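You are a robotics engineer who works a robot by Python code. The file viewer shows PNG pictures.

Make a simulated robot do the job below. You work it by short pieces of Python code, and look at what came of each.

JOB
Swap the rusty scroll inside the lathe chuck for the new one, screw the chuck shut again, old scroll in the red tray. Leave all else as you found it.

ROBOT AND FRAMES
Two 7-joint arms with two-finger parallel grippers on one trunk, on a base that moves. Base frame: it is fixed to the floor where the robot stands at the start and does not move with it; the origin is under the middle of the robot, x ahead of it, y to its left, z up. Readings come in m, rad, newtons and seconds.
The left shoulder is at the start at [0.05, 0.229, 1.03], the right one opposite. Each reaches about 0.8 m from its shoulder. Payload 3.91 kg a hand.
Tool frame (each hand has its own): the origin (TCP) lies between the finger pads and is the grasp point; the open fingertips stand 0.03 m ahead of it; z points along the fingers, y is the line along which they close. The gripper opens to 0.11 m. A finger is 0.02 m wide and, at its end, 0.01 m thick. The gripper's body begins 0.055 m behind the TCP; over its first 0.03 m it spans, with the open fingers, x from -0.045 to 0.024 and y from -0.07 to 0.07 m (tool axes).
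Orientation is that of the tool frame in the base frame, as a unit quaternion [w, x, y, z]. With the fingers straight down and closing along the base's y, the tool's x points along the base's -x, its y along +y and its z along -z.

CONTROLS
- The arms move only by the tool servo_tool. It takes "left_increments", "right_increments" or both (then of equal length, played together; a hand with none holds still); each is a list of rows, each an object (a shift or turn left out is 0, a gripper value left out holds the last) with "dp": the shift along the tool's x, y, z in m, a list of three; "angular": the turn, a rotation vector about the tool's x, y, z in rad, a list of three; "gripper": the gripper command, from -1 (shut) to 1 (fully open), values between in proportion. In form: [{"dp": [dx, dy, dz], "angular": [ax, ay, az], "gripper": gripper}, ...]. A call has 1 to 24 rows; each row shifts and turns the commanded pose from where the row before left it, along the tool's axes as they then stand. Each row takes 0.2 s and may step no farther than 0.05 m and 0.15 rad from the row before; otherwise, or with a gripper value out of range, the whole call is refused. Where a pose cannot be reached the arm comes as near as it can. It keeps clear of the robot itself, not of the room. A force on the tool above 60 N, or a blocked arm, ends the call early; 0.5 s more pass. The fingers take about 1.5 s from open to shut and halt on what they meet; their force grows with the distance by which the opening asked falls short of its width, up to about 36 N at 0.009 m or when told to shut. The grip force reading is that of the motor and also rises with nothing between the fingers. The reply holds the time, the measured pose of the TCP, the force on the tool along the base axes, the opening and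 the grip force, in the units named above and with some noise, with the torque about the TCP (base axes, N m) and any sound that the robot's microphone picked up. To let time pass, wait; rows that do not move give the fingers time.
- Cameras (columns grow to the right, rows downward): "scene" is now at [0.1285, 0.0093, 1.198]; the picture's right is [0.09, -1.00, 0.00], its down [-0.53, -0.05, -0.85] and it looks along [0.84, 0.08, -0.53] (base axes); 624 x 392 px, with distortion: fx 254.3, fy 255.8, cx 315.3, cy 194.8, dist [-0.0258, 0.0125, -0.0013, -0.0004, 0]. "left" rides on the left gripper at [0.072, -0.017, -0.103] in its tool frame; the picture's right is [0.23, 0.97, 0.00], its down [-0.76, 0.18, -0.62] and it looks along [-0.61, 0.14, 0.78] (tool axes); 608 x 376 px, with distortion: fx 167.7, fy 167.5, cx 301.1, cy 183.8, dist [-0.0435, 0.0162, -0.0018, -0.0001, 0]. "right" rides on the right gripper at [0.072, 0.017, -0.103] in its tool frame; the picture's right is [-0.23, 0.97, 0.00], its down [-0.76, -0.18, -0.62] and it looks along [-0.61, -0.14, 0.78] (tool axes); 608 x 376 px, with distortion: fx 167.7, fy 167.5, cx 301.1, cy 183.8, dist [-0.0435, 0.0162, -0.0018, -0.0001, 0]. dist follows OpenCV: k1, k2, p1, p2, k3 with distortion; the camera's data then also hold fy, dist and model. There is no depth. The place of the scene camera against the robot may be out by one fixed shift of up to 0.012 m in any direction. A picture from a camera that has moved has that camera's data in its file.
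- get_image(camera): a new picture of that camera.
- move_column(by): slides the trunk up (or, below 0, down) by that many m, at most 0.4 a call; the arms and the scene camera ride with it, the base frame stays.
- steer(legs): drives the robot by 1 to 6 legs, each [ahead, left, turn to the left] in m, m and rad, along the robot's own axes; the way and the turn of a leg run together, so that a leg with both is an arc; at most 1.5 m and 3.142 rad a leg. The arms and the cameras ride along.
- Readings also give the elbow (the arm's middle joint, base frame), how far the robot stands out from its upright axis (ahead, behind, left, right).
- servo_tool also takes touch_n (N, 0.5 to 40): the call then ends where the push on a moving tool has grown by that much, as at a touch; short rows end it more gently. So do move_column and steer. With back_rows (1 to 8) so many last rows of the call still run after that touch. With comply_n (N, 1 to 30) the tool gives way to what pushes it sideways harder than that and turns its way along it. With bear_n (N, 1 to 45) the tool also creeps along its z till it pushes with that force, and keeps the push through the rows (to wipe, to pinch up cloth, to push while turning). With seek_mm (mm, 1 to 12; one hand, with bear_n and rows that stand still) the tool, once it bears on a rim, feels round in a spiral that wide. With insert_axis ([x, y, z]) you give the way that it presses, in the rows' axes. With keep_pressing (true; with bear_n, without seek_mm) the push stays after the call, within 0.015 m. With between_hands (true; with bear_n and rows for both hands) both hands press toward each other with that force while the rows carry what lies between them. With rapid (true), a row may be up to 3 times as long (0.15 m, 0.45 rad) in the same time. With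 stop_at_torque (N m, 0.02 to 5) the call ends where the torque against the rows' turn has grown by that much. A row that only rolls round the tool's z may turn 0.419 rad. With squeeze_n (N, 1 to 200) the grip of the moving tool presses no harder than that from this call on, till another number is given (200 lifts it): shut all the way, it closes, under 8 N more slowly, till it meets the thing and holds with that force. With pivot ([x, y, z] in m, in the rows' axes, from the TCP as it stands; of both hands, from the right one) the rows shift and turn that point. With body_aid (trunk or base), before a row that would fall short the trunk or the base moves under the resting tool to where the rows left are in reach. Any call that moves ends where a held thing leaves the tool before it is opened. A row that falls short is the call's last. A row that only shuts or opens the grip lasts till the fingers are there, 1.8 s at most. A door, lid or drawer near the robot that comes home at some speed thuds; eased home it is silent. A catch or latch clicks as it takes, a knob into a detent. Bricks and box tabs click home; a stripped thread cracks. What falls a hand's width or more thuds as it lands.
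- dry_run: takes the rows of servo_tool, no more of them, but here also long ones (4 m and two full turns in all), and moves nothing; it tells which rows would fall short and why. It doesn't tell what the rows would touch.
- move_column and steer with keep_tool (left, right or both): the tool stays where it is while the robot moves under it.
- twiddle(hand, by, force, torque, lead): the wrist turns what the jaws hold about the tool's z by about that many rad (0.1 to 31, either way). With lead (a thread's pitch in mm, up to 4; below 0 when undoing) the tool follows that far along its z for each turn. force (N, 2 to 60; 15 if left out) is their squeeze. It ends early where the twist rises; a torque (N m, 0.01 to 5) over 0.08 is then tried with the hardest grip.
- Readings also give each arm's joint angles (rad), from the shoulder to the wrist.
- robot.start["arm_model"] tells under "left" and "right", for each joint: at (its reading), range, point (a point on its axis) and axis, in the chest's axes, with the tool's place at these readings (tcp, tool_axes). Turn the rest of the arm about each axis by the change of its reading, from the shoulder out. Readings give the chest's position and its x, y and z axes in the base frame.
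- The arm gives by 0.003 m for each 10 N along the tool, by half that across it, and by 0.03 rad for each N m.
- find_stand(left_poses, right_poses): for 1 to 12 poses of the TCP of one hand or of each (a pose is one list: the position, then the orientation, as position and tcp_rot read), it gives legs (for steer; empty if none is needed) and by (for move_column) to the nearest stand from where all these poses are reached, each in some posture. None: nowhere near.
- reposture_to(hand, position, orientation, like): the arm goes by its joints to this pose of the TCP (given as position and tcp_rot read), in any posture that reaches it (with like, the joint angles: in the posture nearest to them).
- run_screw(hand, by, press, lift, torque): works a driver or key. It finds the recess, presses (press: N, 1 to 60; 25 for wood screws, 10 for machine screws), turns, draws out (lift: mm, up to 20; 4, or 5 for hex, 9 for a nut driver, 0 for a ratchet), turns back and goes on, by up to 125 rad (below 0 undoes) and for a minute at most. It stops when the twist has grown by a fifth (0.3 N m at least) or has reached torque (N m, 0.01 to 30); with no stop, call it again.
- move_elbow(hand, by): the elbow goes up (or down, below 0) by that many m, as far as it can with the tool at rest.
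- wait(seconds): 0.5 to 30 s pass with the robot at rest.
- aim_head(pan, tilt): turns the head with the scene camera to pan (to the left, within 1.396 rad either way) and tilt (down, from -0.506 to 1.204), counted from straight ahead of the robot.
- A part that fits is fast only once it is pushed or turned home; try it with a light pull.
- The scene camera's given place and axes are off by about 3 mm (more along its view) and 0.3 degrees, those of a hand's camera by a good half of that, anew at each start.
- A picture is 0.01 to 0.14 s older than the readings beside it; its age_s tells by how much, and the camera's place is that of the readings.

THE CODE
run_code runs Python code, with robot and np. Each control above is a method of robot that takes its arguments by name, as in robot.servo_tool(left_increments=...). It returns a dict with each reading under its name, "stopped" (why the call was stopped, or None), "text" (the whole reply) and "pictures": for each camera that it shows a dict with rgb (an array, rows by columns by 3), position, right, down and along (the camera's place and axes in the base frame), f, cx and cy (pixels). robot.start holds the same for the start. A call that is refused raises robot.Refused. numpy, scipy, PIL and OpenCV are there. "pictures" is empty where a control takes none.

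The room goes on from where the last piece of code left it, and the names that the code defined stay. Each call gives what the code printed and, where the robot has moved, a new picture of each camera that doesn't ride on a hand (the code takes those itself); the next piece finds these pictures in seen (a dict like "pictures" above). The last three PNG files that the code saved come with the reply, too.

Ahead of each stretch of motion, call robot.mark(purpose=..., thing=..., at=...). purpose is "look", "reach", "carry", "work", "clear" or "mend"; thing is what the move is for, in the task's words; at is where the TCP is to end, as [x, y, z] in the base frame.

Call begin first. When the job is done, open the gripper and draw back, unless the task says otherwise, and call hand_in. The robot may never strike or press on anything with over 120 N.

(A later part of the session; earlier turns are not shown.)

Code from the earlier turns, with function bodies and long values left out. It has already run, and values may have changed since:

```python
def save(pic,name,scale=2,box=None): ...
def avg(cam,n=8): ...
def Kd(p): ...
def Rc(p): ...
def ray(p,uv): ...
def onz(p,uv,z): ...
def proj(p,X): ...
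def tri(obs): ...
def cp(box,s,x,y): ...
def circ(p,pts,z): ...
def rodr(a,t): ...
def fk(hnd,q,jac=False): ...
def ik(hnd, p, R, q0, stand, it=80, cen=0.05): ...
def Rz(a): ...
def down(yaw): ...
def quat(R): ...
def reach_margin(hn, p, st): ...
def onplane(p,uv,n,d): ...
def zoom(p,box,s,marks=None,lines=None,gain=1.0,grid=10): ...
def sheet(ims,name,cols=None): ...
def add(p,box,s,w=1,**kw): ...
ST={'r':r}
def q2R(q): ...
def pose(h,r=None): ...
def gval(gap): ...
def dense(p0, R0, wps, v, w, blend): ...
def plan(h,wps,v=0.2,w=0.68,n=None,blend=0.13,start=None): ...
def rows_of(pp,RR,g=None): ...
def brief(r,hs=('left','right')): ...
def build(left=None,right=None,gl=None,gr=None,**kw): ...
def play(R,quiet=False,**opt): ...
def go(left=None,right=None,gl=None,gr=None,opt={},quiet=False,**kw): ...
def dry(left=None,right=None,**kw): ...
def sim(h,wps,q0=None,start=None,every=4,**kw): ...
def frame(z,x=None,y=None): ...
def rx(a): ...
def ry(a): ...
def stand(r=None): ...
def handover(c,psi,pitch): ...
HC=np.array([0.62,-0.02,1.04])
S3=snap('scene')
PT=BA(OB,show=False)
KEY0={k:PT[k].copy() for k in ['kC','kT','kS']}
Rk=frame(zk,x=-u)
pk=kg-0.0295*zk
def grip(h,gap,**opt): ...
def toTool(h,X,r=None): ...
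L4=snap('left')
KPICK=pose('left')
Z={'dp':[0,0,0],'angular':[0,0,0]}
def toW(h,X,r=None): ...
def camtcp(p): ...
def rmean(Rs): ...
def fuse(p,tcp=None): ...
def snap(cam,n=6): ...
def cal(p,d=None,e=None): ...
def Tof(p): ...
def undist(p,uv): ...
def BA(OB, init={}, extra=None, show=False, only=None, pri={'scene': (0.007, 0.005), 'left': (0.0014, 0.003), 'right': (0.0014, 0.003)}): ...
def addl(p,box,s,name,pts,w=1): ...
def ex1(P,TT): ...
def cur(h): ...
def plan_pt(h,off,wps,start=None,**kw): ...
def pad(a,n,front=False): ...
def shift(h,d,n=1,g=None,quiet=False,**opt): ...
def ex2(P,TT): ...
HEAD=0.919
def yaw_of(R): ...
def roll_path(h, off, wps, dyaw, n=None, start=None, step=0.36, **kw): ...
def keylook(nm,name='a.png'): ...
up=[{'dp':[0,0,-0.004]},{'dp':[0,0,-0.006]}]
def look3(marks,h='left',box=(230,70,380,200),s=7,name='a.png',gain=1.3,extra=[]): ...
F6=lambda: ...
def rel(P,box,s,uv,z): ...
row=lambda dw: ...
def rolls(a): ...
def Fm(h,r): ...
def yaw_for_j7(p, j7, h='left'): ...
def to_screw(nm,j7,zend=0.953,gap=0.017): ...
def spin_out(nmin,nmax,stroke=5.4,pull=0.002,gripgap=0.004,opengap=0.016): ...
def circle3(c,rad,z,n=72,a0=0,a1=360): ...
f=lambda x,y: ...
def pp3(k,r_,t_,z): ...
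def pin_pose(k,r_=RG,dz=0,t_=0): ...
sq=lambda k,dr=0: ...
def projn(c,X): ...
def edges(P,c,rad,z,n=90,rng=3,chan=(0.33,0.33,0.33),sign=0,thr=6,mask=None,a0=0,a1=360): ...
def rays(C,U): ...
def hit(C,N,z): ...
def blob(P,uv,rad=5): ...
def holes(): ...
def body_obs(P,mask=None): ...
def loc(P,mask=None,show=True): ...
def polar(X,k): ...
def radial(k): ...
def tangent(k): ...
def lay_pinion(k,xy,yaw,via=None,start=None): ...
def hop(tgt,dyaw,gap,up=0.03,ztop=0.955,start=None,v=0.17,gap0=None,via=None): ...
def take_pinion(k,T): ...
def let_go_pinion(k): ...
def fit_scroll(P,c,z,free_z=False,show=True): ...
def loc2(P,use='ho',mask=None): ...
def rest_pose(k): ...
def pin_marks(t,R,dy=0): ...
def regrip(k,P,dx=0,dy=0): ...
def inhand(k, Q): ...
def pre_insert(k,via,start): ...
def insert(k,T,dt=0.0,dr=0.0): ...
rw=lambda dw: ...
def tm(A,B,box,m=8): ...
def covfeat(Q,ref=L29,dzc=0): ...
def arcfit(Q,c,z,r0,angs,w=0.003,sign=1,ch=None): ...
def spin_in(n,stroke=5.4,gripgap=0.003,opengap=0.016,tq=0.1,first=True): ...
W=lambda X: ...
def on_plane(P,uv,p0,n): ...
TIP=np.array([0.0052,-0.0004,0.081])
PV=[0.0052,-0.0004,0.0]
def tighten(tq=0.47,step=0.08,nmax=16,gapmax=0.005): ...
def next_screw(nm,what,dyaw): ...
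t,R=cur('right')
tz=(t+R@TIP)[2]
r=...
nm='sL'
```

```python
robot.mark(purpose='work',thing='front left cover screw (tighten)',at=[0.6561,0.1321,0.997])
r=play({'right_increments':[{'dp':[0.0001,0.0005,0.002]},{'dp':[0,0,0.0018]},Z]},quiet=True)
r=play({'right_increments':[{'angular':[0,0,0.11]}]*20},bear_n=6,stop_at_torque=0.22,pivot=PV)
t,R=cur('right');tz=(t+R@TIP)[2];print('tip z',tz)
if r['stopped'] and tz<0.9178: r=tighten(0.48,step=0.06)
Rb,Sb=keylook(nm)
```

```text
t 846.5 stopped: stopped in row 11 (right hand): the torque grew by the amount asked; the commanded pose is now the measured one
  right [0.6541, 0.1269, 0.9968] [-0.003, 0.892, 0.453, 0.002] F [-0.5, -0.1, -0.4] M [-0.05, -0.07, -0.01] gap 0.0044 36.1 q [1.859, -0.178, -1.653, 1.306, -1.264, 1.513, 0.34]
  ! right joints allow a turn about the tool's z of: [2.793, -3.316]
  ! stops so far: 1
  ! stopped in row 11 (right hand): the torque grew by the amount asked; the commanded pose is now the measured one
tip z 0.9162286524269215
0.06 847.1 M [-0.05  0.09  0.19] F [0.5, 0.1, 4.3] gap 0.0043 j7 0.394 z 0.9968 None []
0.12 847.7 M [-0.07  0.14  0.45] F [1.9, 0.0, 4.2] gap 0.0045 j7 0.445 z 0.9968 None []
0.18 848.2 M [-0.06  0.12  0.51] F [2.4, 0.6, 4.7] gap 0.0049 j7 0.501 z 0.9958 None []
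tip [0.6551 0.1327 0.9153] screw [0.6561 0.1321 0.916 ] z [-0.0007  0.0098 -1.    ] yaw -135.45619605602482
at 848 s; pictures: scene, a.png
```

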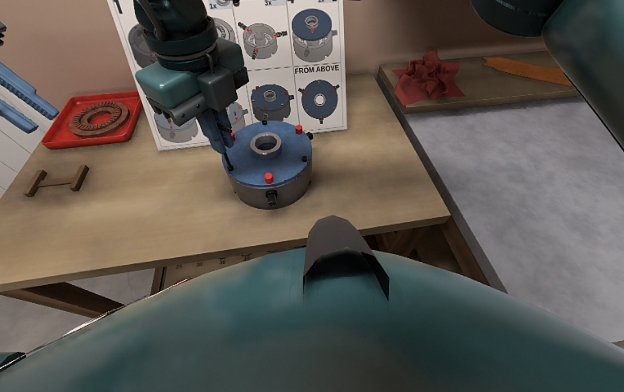

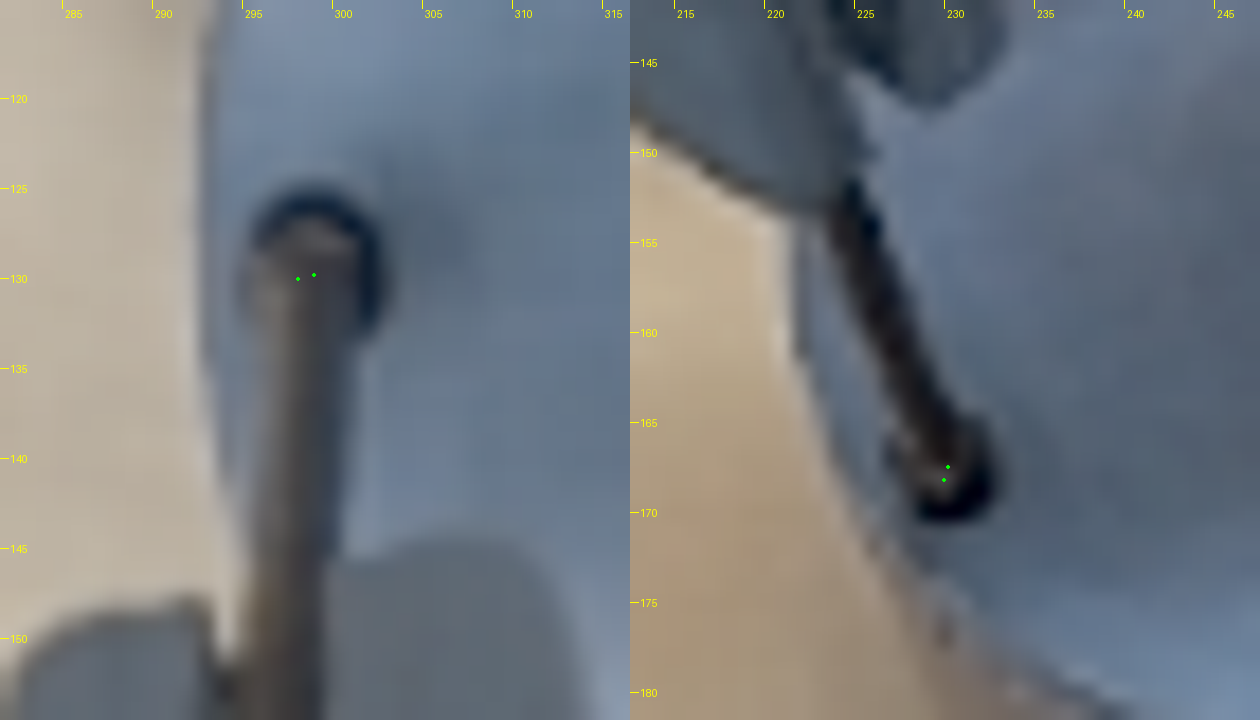

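```python
pLh,RLh,pRh,RRh,U,V=handover(HC,-30,42)
def rpose(ang):
    s=-RLh[:,1]*np.cos(np.radians(ang))+V*np.sin(np.radians(ang))
    R=frame(U,x=-s);return HC+0.012*U-0.0052*R[:,0],R
pre=pLh-0.03*RLh[:,2];pLg=pLh+0.002*RLh[:,2]
t,R=cur('right')
for ang in (30,-30):
    p2,R2_=rpose(ang)
    wr=[(t+[0,0,0.03],R),(p2,R2_)];wl=[(pre+[0,0.05,0.02],RLh),(pre,RLh),(pLg,RLh)]
    Rr=rows_of(*plan('right',wr,start=(t,R),v=1,w=3,n=10,blend=0));Lr=rows_of(*plan('left',wl,v=1,w=3,n=10,blend=0))
    print(ang,len(Rr),len(Lr),robot.dry_run(left_increments=pad(Lr,20,True),right_increments=pad(Rr,20))['text'])
    print(ik('right',p2,R2_,np.array(ST['r']['right_joint angles'])*[1,1,1,1,1,1,0],stand())[0].round(2))
print(KPICK[0],pk,Rk.round(3))
q=np.array(ST['r']['left_joint angles']);q[6]=0
print(ik('left',KPICK[0],Rk,q,stand(),it=200))
print(ST['r']['trunk travel left (down, up)'] if 'trunk travel left (down, up)' in ST['r'] else None,stand(),L4['tcp'][0],S3['position'],Sb['position'])
```

```text
30 10 10 every row is in reach
[ 1.66  0.76 -1.5   2.2  -1.65  0.82 -0.76]
-30 10 10 every row is in reach
[ 1.73  0.75 -1.56  2.19 -1.62  0.79 -1.8 ]
[ 0.7188 -0.1734  0.8716] [ 0.7201 -0.1735  0.8706] [[-0.262  0.964  0.046]
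 [ 0.949  0.266 -0.167]
 [-0.174  0.    -0.985]]
(array([ 1.4224, -0.1898, -1.5127,  0.932 ,  1.4023, -1.3783,  0.0021]), np.float64(2.7194799110210365e-16), np.float64(6.215229381440683e-16), array([0.6118, 0.1425, 1.0674]))
[-0.332, 0.171] (0.2424, 0.0579, np.float64(-0.18454935078591683), 1.1107) [ 0.7188 -0.1734  0.8716] [0.3517 0.0375 1.2399] [0.3494 0.0385 1.2446]
at 848 s; pictures: scene
```

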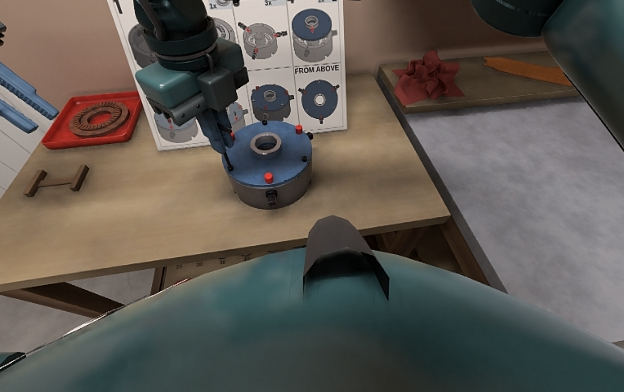

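```python
p2,R2_=rpose(-30)
r=play({'right_increments':[{'angular':[0,0,-0.10],'dp':[0,0,-0.0015]}]},quiet=True,pivot=PV)
robot.mark(purpose='carry',thing='hex key (back to the left hand)',at=p2.tolist())
t,R=cur('right');t2=t-0.010*R[:,2]
Rr=up+rows_of(*plan('right',[(t2+[0,-0.006,0.022],R),(p2,R2_)],start=(t2,R),v=0.15,w=0.68))
Lr=rows_of(*plan('left',[(pre-0.03*RLh[:,2]+[0,0.03,0],RLh),(pre,RLh)],start=cur('left'),v=0.17),g=0.018)
n=max(len(Rr)+2,len(Lr));print(len(Rr),len(Lr))
pp,RR=plan('right',[(t2+[0,-0.006,0.022],R),(p2,R2_)],start=(t2,R),v=0.15,w=0.68);print('lowest tip',min((p+Q_@TIP)[2] for p,Q_ in zip(pp[2:],RR[2:])))
RW={'left_increments':pad(Lr,n,True)+[Z],'right_increments':pad(Rr,n+1)}
r=play(RW)
LH4=snap('left');RH4=snap('right');SH4=snap('scene')
t,R=Tof(RH4);kk=W([[0.0052,0,-0.012],TIP,[-0.028,0,-0.012],[0.0052,0,0.04]])
sheet([zoom(LH4,(240,0,400,190),5,marks=proj(cal(LH4),kk)),zoom(RH4,(240,90,380,230),7,marks=proj(cal(RH4),kk))],'a.png')
sheet([zoom(SH4,(200,0,420,180),6,marks=proj(cal(SH4),kk))],'b.png')
tl,Rl=Tof(LH4);print(((kk-tl)@Rl).round(4))
```

```text
23 12
lowest tip 0.9415913925514268
t 854.9 stopped: None
  left [0.6609, 0.0533, 1.0447] [-0.239, -0.481, 0.832, -0.138] F [-0.1, 0.4, -0.4] M [0.02, -0.02, -0.01] gap 0.0182 0.0 q [1.557, 0.696, -1.255, 1.791, 2.025, -1.471, 2.377]
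  right [0.6294, -0.0137, 1.0336] [0.201, 0.001, 0.914, 0.353] F [-0.6, 0.0, 0.2] M [0.01, 0.01, -0.03] gap 0.0043 36.4 q [1.803, 0.756, -1.646, 2.183, -1.592, 0.726, -1.81]
  ! left joints allow a turn about the tool's z of: [5.411, -0.698]
  ! right joints allow a turn about the tool's z of: [4.712, -1.047]
  ! stops so far: 1
[[ 0.0699 -0.0022  0.0478]
 [-0.0217 -0.0023  0.0643]
 [ 0.067  -0.031   0.0316]
 [ 0.0187 -0.0022  0.0568]]
at 855 s; pictures: scene, a.png, b.png
```

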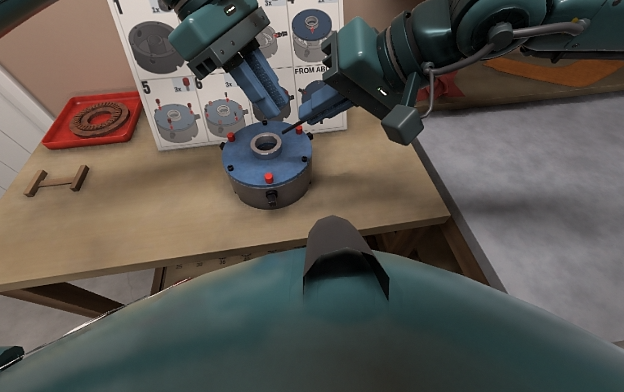

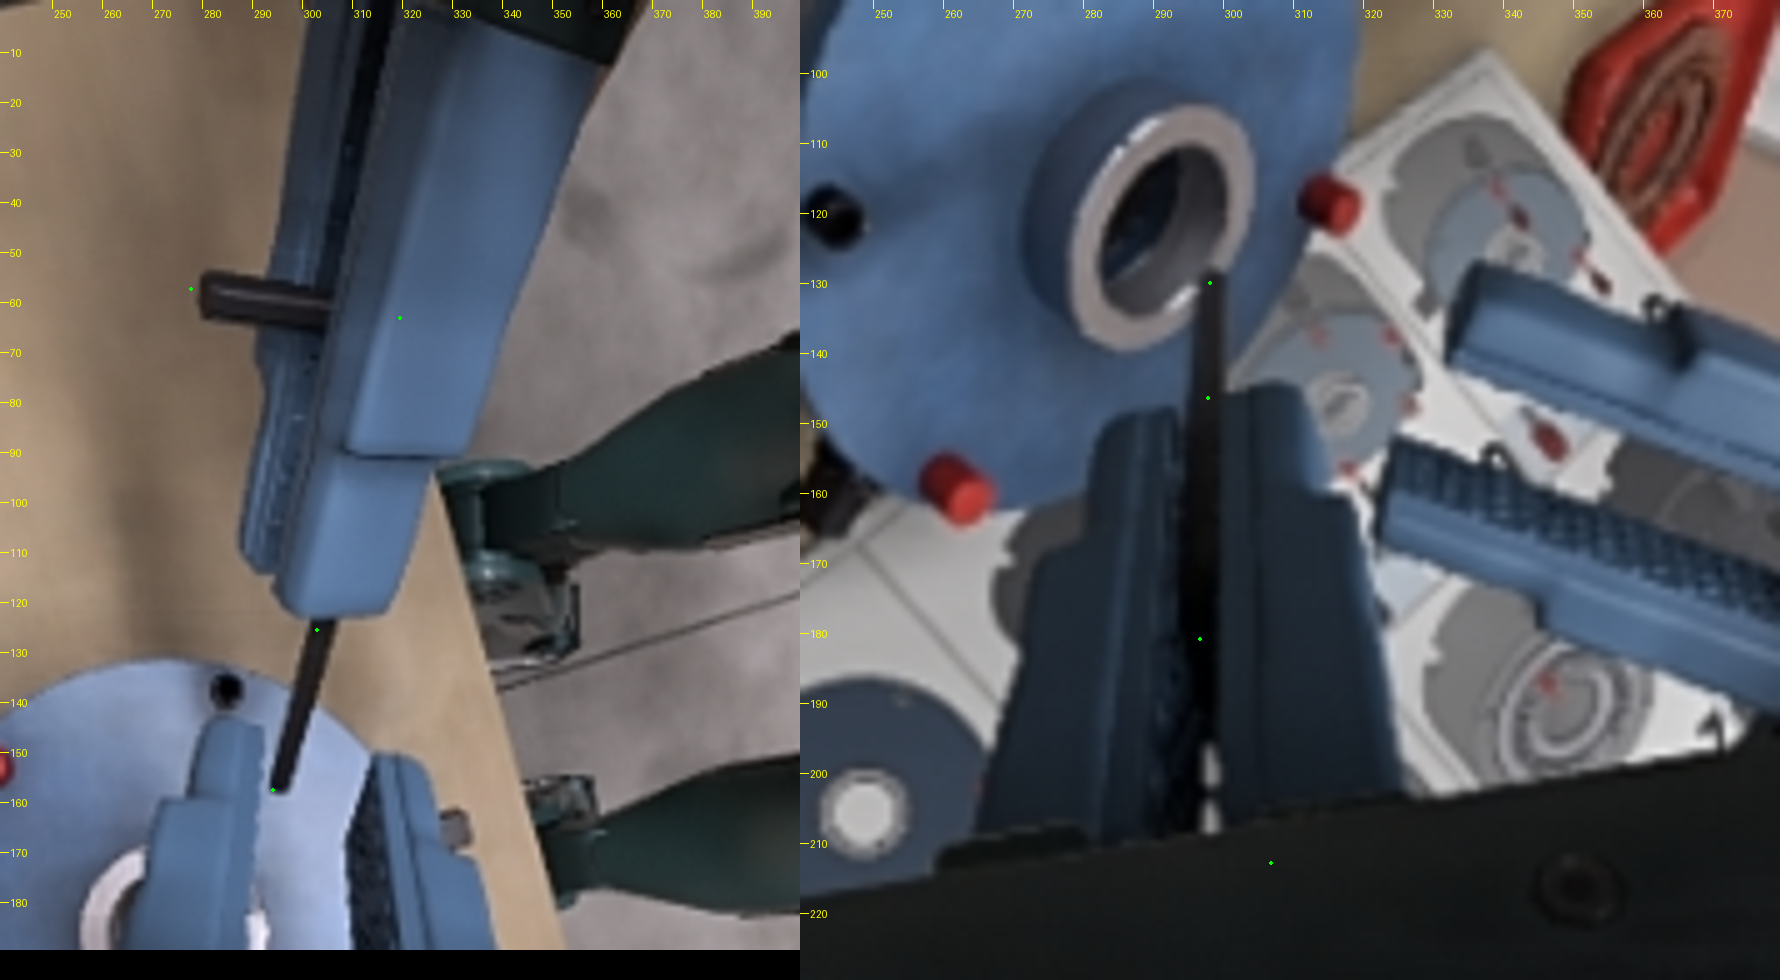

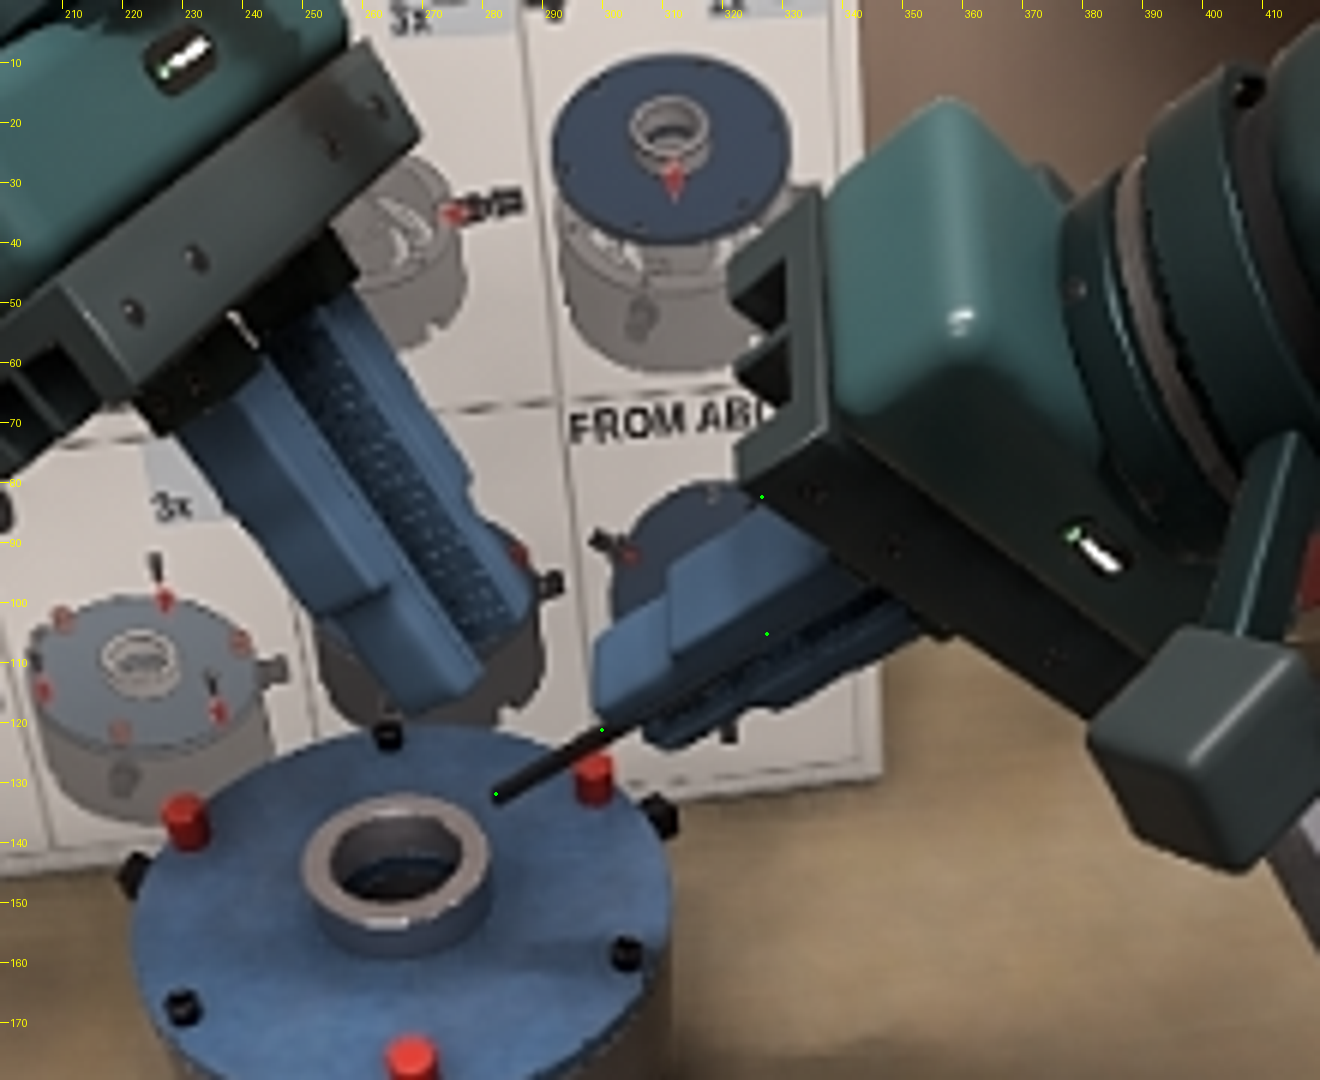

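```python
robot.mark(purpose='reach',thing='hex key (left hand takes it)',at=pLg.tolist())
rows=[{'dp':[-0.001*f,-0.001*f,0.0338*f]} for f in (0.15,0.28,0.28,0.2,0.09)]
r=play({'left_increments':rows+[Z]});brief(r,['right'])
if not r['stopped'] and np.linalg.norm(r['left_wrist_force'])<3:
    r=play({'left_increments':[{'gripper':-1},Z]});brief(r,['right'])
LH5=snap('left');RH5=snap('right');SH5=snap('scene')
t,R=Tof(RH5);kk=W([[0.0052,0,-0.012],TIP,[-0.028,0,-0.012],[0.0052,0,0.04]])
sheet([zoom(LH5,(240,0,400,190),5,marks=proj(cal(LH5),kk)),zoom(RH5,(240,90,380,230),7,marks=proj(cal(RH5),kk))],'a.png')
tl,Rl=Tof(LH5);KL5=((kk-tl)@Rl);print(KL5.round(4))
```

```text
t 856.2 stopped: None
  left [0.6542, 0.0386, 1.0136] [-0.24, -0.481, 0.832, -0.139] F [0.8, 0.1, 0.6] M [-0.04, 0.02, 0.01] gap 0.0182 0.0 q [1.504, 0.672, -1.286, 1.824, 1.963, -1.405, 2.395]
  ! left joints allow a turn about the tool's z of: [5.411, -0.698]
  ! stops so far: 1
t 856.2 stopped: None
  right [0.6295, -0.0137, 1.0336] [0.201, 0.001, 0.914, 0.353] F [0.5, -0.4, 0.0] M [-0.02, 0.03, 0.0] gap 0.0043 35.9 q [1.803, 0.754, -1.646, 2.183, -1.592, 0.726, -1.808]
  ! left joints allow a turn about the tool's z of: [5.411, -0.698]
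  ! stops so far: 1
t 857.2 stopped: None
  left [0.6539, 0.0378, 1.0151] [-0.24, -0.481, 0.832, -0.138] F [-0.4, -1.2, 0.5] M [-0.02, 0.0, 0.02] gap 0.004 35.9 q [1.504, 0.672, -1.285, 1.822, 1.965, -1.407, 2.395]
  ! left joints allow a turn about the tool's z of: [5.411, -0.698]
  ! stops so far: 1
t 857.2 stopped: None
  right [0.6294, -0.0136, 1.0333] [0.202, 0.0, 0.914, 0.352] F [-0.1, 0.5, -1.7] M [-0.03, -0.02, 0.07] gap 0.0043 36.3 q [1.803, 0.754, -1.646, 2.183, -1.592, 0.726, -1.81]
  ! left joints allow a turn about the tool's z of: [5.411, -0.698]
  ! stops so far: 1
[[ 0.0712 -0.0002  0.0143]
 [-0.0204 -0.0004  0.0307]
 [ 0.0683 -0.029  -0.002 ]
 [ 0.0199 -0.0002  0.0233]]
at 857 s; pictures: scene, a.png
```

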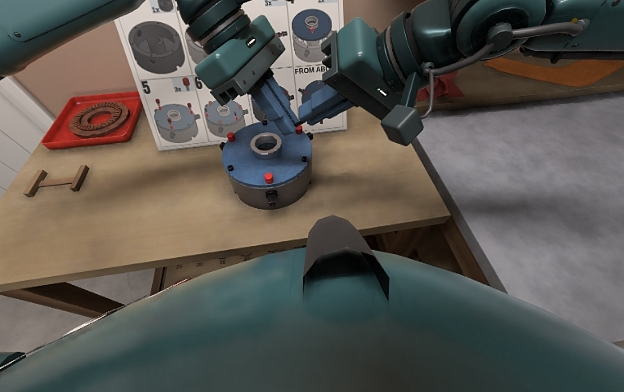

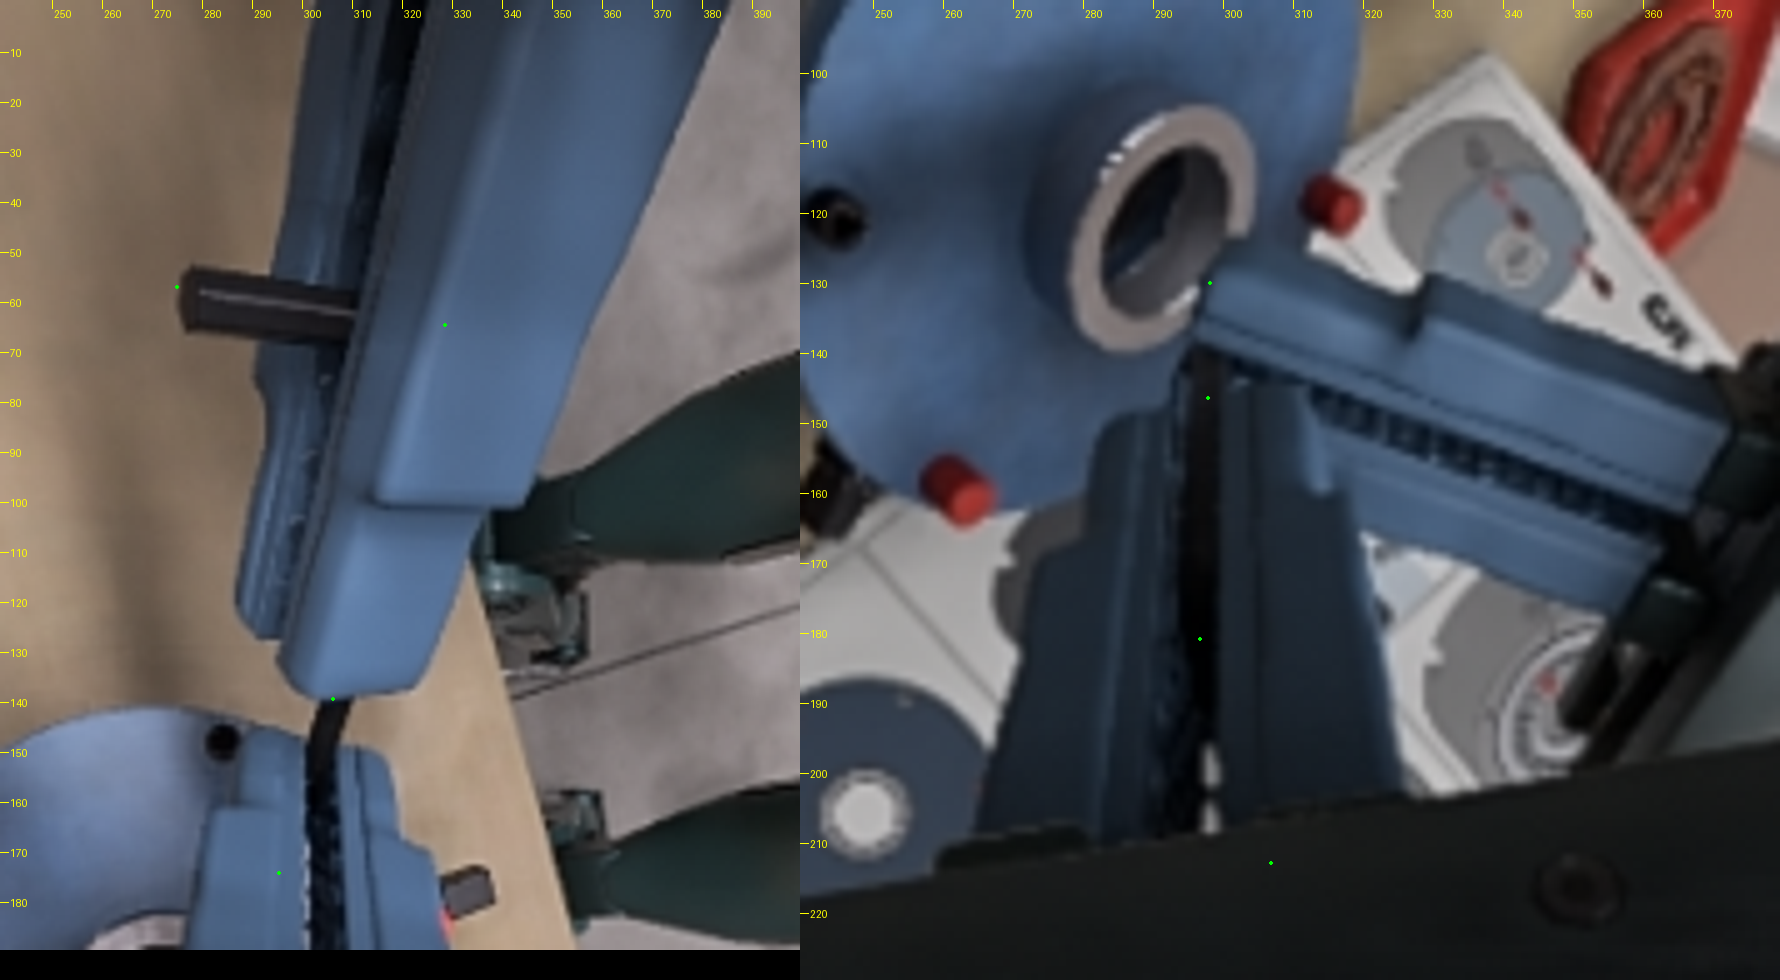

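```python
RF=np.array([0.50,-0.31,1.08])
robot.mark(purpose='clear',thing='hex key (right hand lets go)',at=RF.tolist())
r=grip('right',0.016)
t,R=cur('right');tl,Rl=cur('left')
Rr=rows_of(*plan('right',[(t-0.06*R[:,2],R),(RF,R)],start=(t,R),v=0.19))
pk2=pk+[0,0,0.012]
Lr=rows_of(*plan('left',[(pk+[0,0.01,0.09],Rk),(pk2,Rk)],start=(tl,Rl),w=0.72,v=0.15))
print(len(Rr),len(Lr))
r=play({'right_increments':Rr[:7]},quiet=True)
robot.mark(purpose='carry',thing='hex key (back to its place)',at=pk.tolist())
n=max(len(Lr),len(Rr)-7)
r=play({'left_increments':pad(Lr,n+1),'right_increments':pad(Rr[7:],n+1)})
LK=snap('left');SK=snap('scene');tl,Rl=Tof(LK);kk=KL5[:3]@Rl.T+tl;print(kk.round(4),KEY0)
sheet([zoom(LK,(250,20,360,190),6,marks=proj(cal(LK),np.r_[kk,list(KEY0.values())])),zoom(L4,(250,20,360,190),6,marks=proj(cal(L4),list(KEY0.values())))],'a.png')
```

```text
t 857.8 stopped: None
  right [0.6295, -0.0136, 1.0334] [0.202, 0.0, 0.914, 0.352] F [0.6, 0.2, 0.1] M [-0.05, -0.02, 0.0] gap 0.0164 0.0 q [1.803, 0.754, -1.646, 2.183, -1.592, 0.726, -1.81]
  ! right joints allow a turn about the tool's z of: [4.712, -1.047]
  ! stops so far: 1
12 22
t 864.4 stopped: None
  left [0.7186, -0.175, 0.8846] [0.071, 0.604, 0.792, -0.051] F [-0.3, 0.6, 0.4] M [-0.01, 0.0, 0.01] gap 0.004 36.0 q [1.477, -0.195, -1.55, 0.93, 1.47, -1.372, 0.007]
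  right [0.5001, -0.3112, 1.0796] [0.202, 0.001, 0.914, 0.352] F [0.0, 0.1, 0.2] M [0.01, -0.04, 0.02] gap 0.0164 0.0 q [1.81, 1.772, -1.417, 2.135, -0.791, 1.339, -2.897]
  ! left joints allow a turn about the tool's z of: [2.967, -2.967]
  ! right joints allow a turn about the tool's z of: [6.283, 0.0]
  ! stops so far: 1
[[ 0.7003 -0.11    0.8582]
 [ 0.7248 -0.1997  0.8582]
 [ 0.6725 -0.1176  0.8747]] {'kC': array([ 0.7026, -0.11  ,  0.8415]), 'kT': array([ 0.7273, -0.1996,  0.8419]), 'kS': array([ 0.6714, -0.119 ,  0.8409])}
at 864 s; pictures: scene, a.png
```

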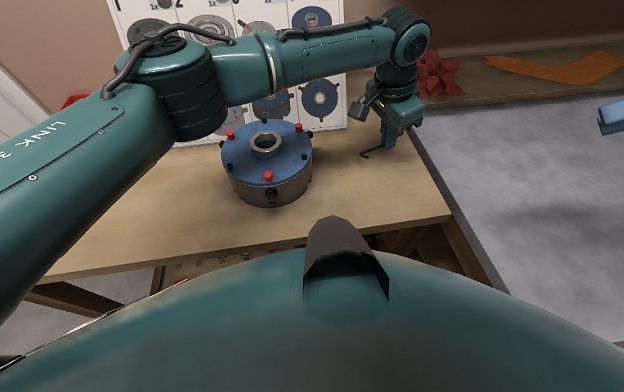

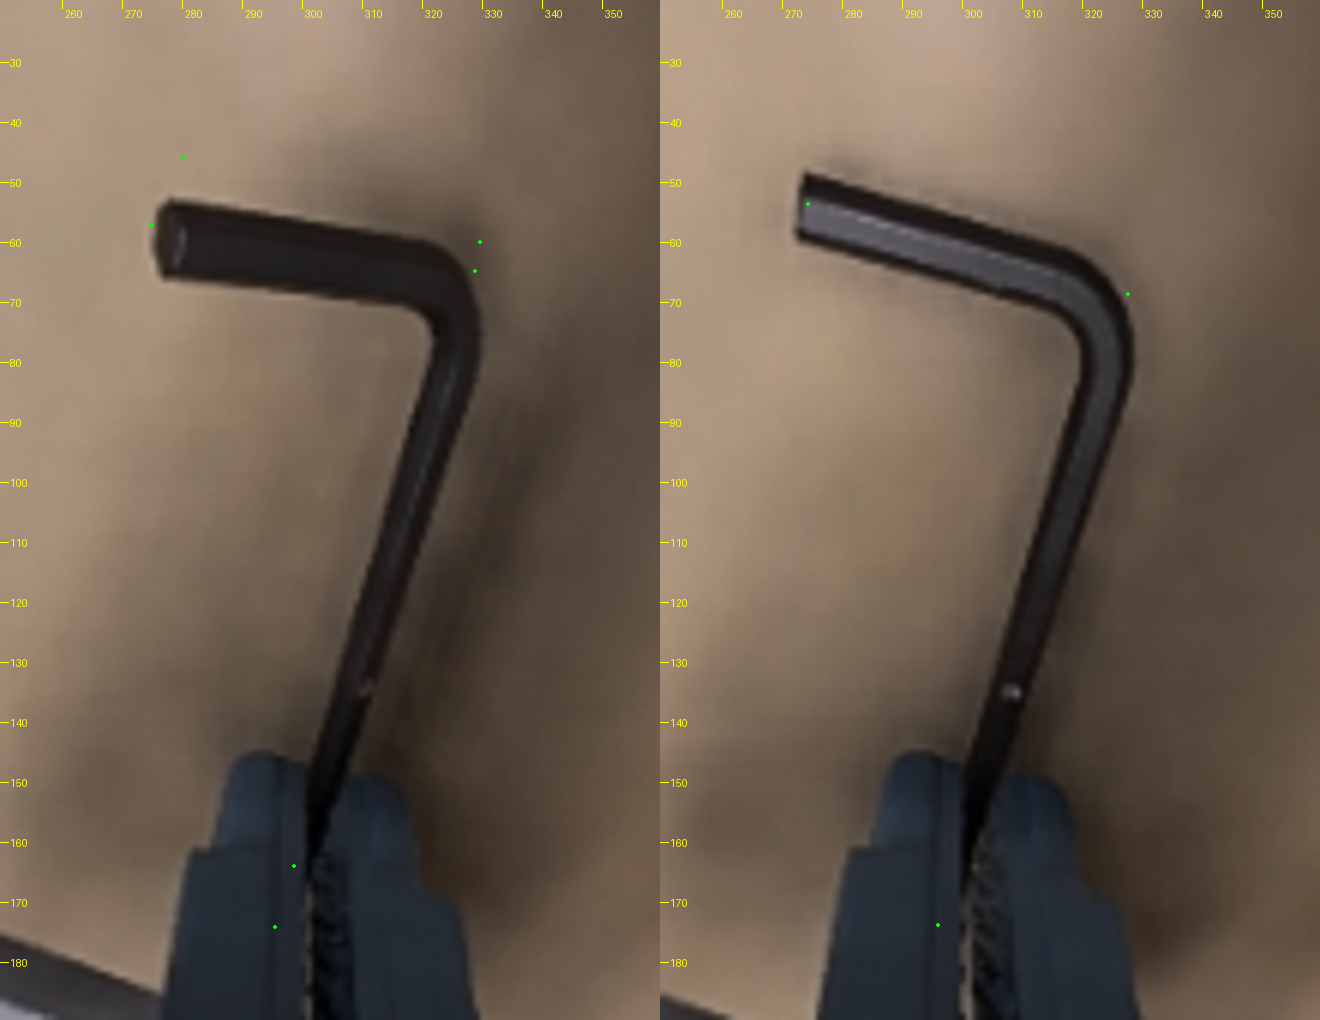

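```python
R=pose('left')[1]
rows=[rw([0.001,0,-0.004])]*2+[rw([0,0,-0.002])]*5
r=play({'left_increments':rows},touch_n=3)
robot.mark(purpose='clear',thing='hex key',at=(pk+[0,0,0.03]).tolist())
r=play({'left_increments':[dict(rw([0,0,0.0006]),gripper=gval(0.009)),{'gripper':gval(0.018)},Z]})
LK2=snap('left')
sheet([zoom(LK2,(250,20,360,190),6,marks=proj(cal(LK2),list(KEY0.values()))),zoom(L4,(250,20,360,190),6,marks=proj(cal(L4),list(KEY0.values())))],'a.png')
```

```text
t 866.2 stopped: stopped in row 6 (left hand): the force on the tool changed by as much as was asked; the commanded pose now lies on the row's line, as far along as the tool got
  left [0.7196, -0.1754, 0.8713] [0.071, 0.604, 0.792, -0.051] F [0.0, 1.0, 0.3] M [0.03, 0.05, 0.03] gap 0.004 36.0 q [1.454, -0.199, -1.557, 0.911, 1.456, -1.354, -0.007]
  ! left joints allow a turn about the tool's z of: [2.967, -2.967]
  ! stops so far: 1
  ! stopped in row 6 (left hand): the force on the tool changed by as much as was asked; the commanded pose now lies on the row's line, as far along as the tool got
t 867.1 stopped: None
  left [0.7197, -0.1754, 0.8713] [0.071, 0.604, 0.792, -0.051] F [-0.4, 0.6, 0.9] M [0.03, 0.01, 0.01] gap 0.0182 0.0 q [1.454, -0.199, -1.557, 0.911, 1.456, -1.354, -0.007]
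  ! left joints allow a turn about the tool's z of: [2.967, -2.967]
  ! stops so far: 1
at 867 s; pictures: scene, a.png
```

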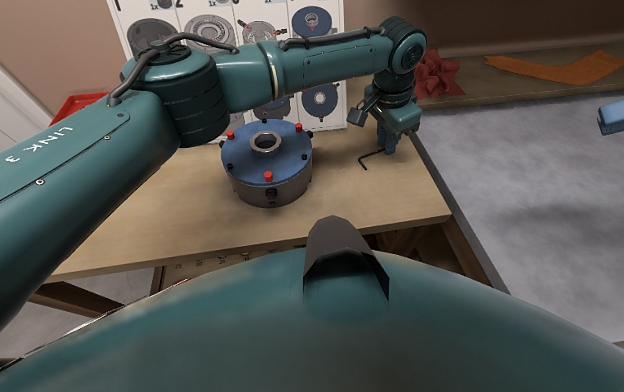

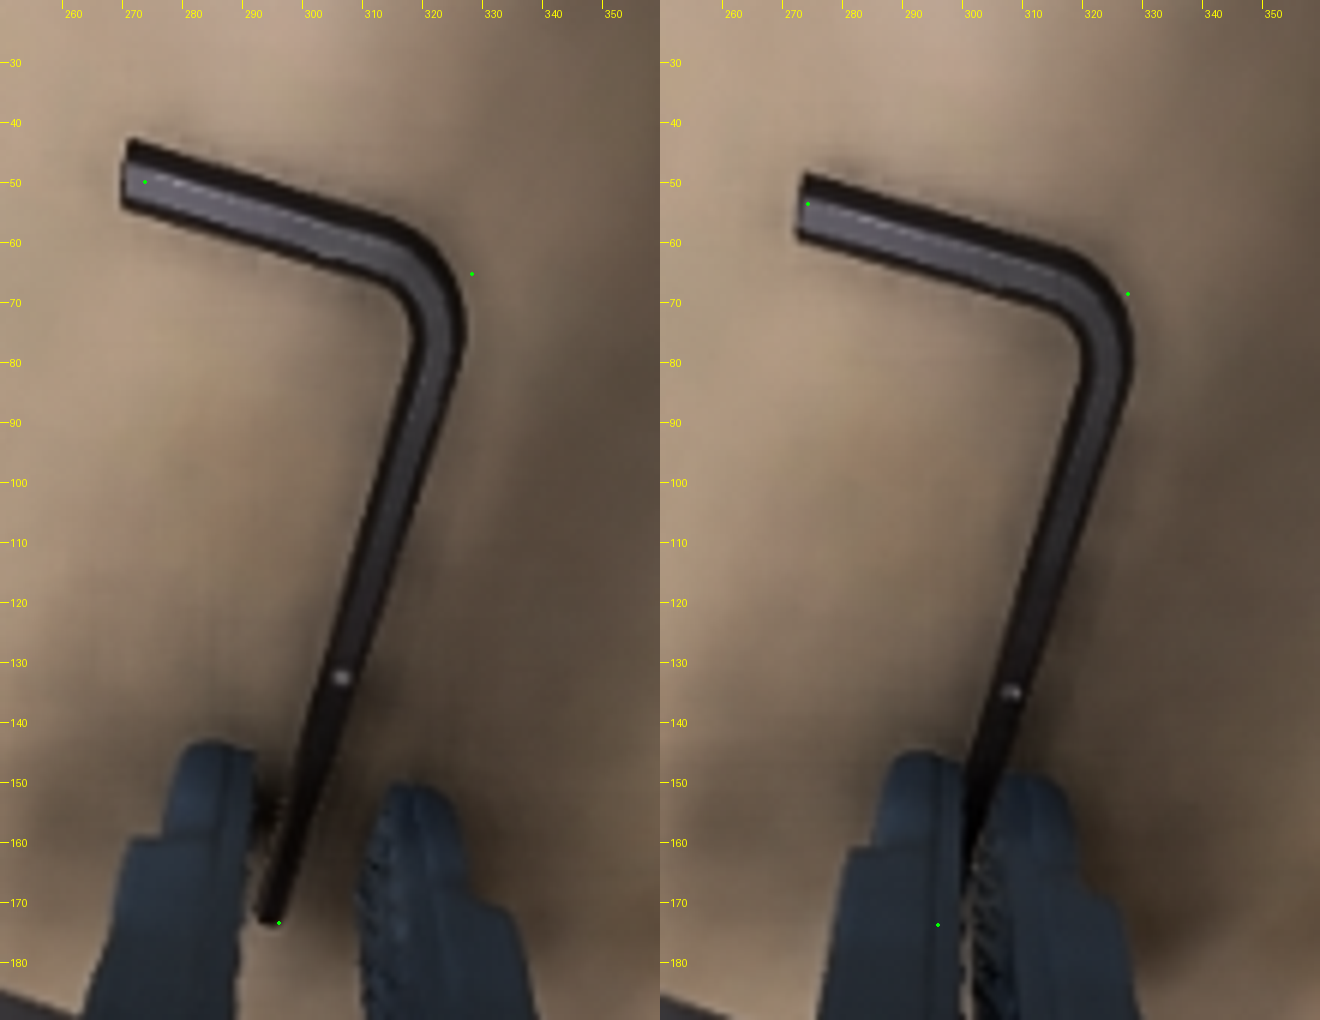

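```python
LF=np.array([0.62,0.24,1.06])
robot.mark(purpose='clear',thing='hex key',at=LF.tolist())
t,R=cur('left')
pp,RR=plan('left',[(t+[0,0,0.06],R),(np.array([0.68,-0.08,1.04]),R),(LF,down(-70))],start=(t,R),v=0.2)
Lr=rows_of(pp,RR)
Lr[5]['gripper']=1.0
Rr=pad([{'gripper':1.0,'dp':[0,0,-0.0005]}],len(Lr)) if False else None
print(len(Lr),robot.dry_run(left_increments=Lr)['text'])
Rr=[Z]*5+[dict(Z,gripper=1.0)]+[Z]*(len(Lr)-6)
r=play({'left_increments':Lr+[Z],'right_increments':Rr+[Z]})
LE=snap('left');SE=snap('scene')
mk=[np.r_[h[:2],0.9254 if i%2 else 0.919] for i,h in enumerate(holes())]
save(LE,'a.png',2.5)
sheet([zoom(S3,(215,100,400,215),5,gain=1.3),zoom(SE,(215,100,400,215),5,gain=1.3),zoom(S3,(0,60,185,215),5,gain=1.3),zoom(SE,(0,60,185,215),5,gain=1.3)],'b.png',cols=2)
```

```text
17 every row is in reach
t 870.9 stopped: None
  left [0.6208, 0.2395, 1.0619] [-0.003, 0.576, 0.818, -0.003] F [-0.1, -0.1, 0.8] M [0.03, -0.07, -0.01] gap 0.1101 0.1 q [1.761, 1.091, -1.26, 2.152, 1.93, -1.913, 0.098]
  right [0.5, -0.3115, 1.0792] [0.201, 0.0, 0.914, 0.353] F [0.2, 0.1, -0.1] M [0.03, 0.02, -0.01] gap 0.1097 0.1 q [1.806, 1.773, -1.421, 2.135, -0.789, 1.333, -2.904]
  ! left joints allow a turn about the tool's z of: [3.142, -2.967]
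  ! right joints allow a turn about the tool's z of: [6.283, 0.0]
  ! stops so far: 1
at 871 s; pictures: scene, a.png, b.png
```

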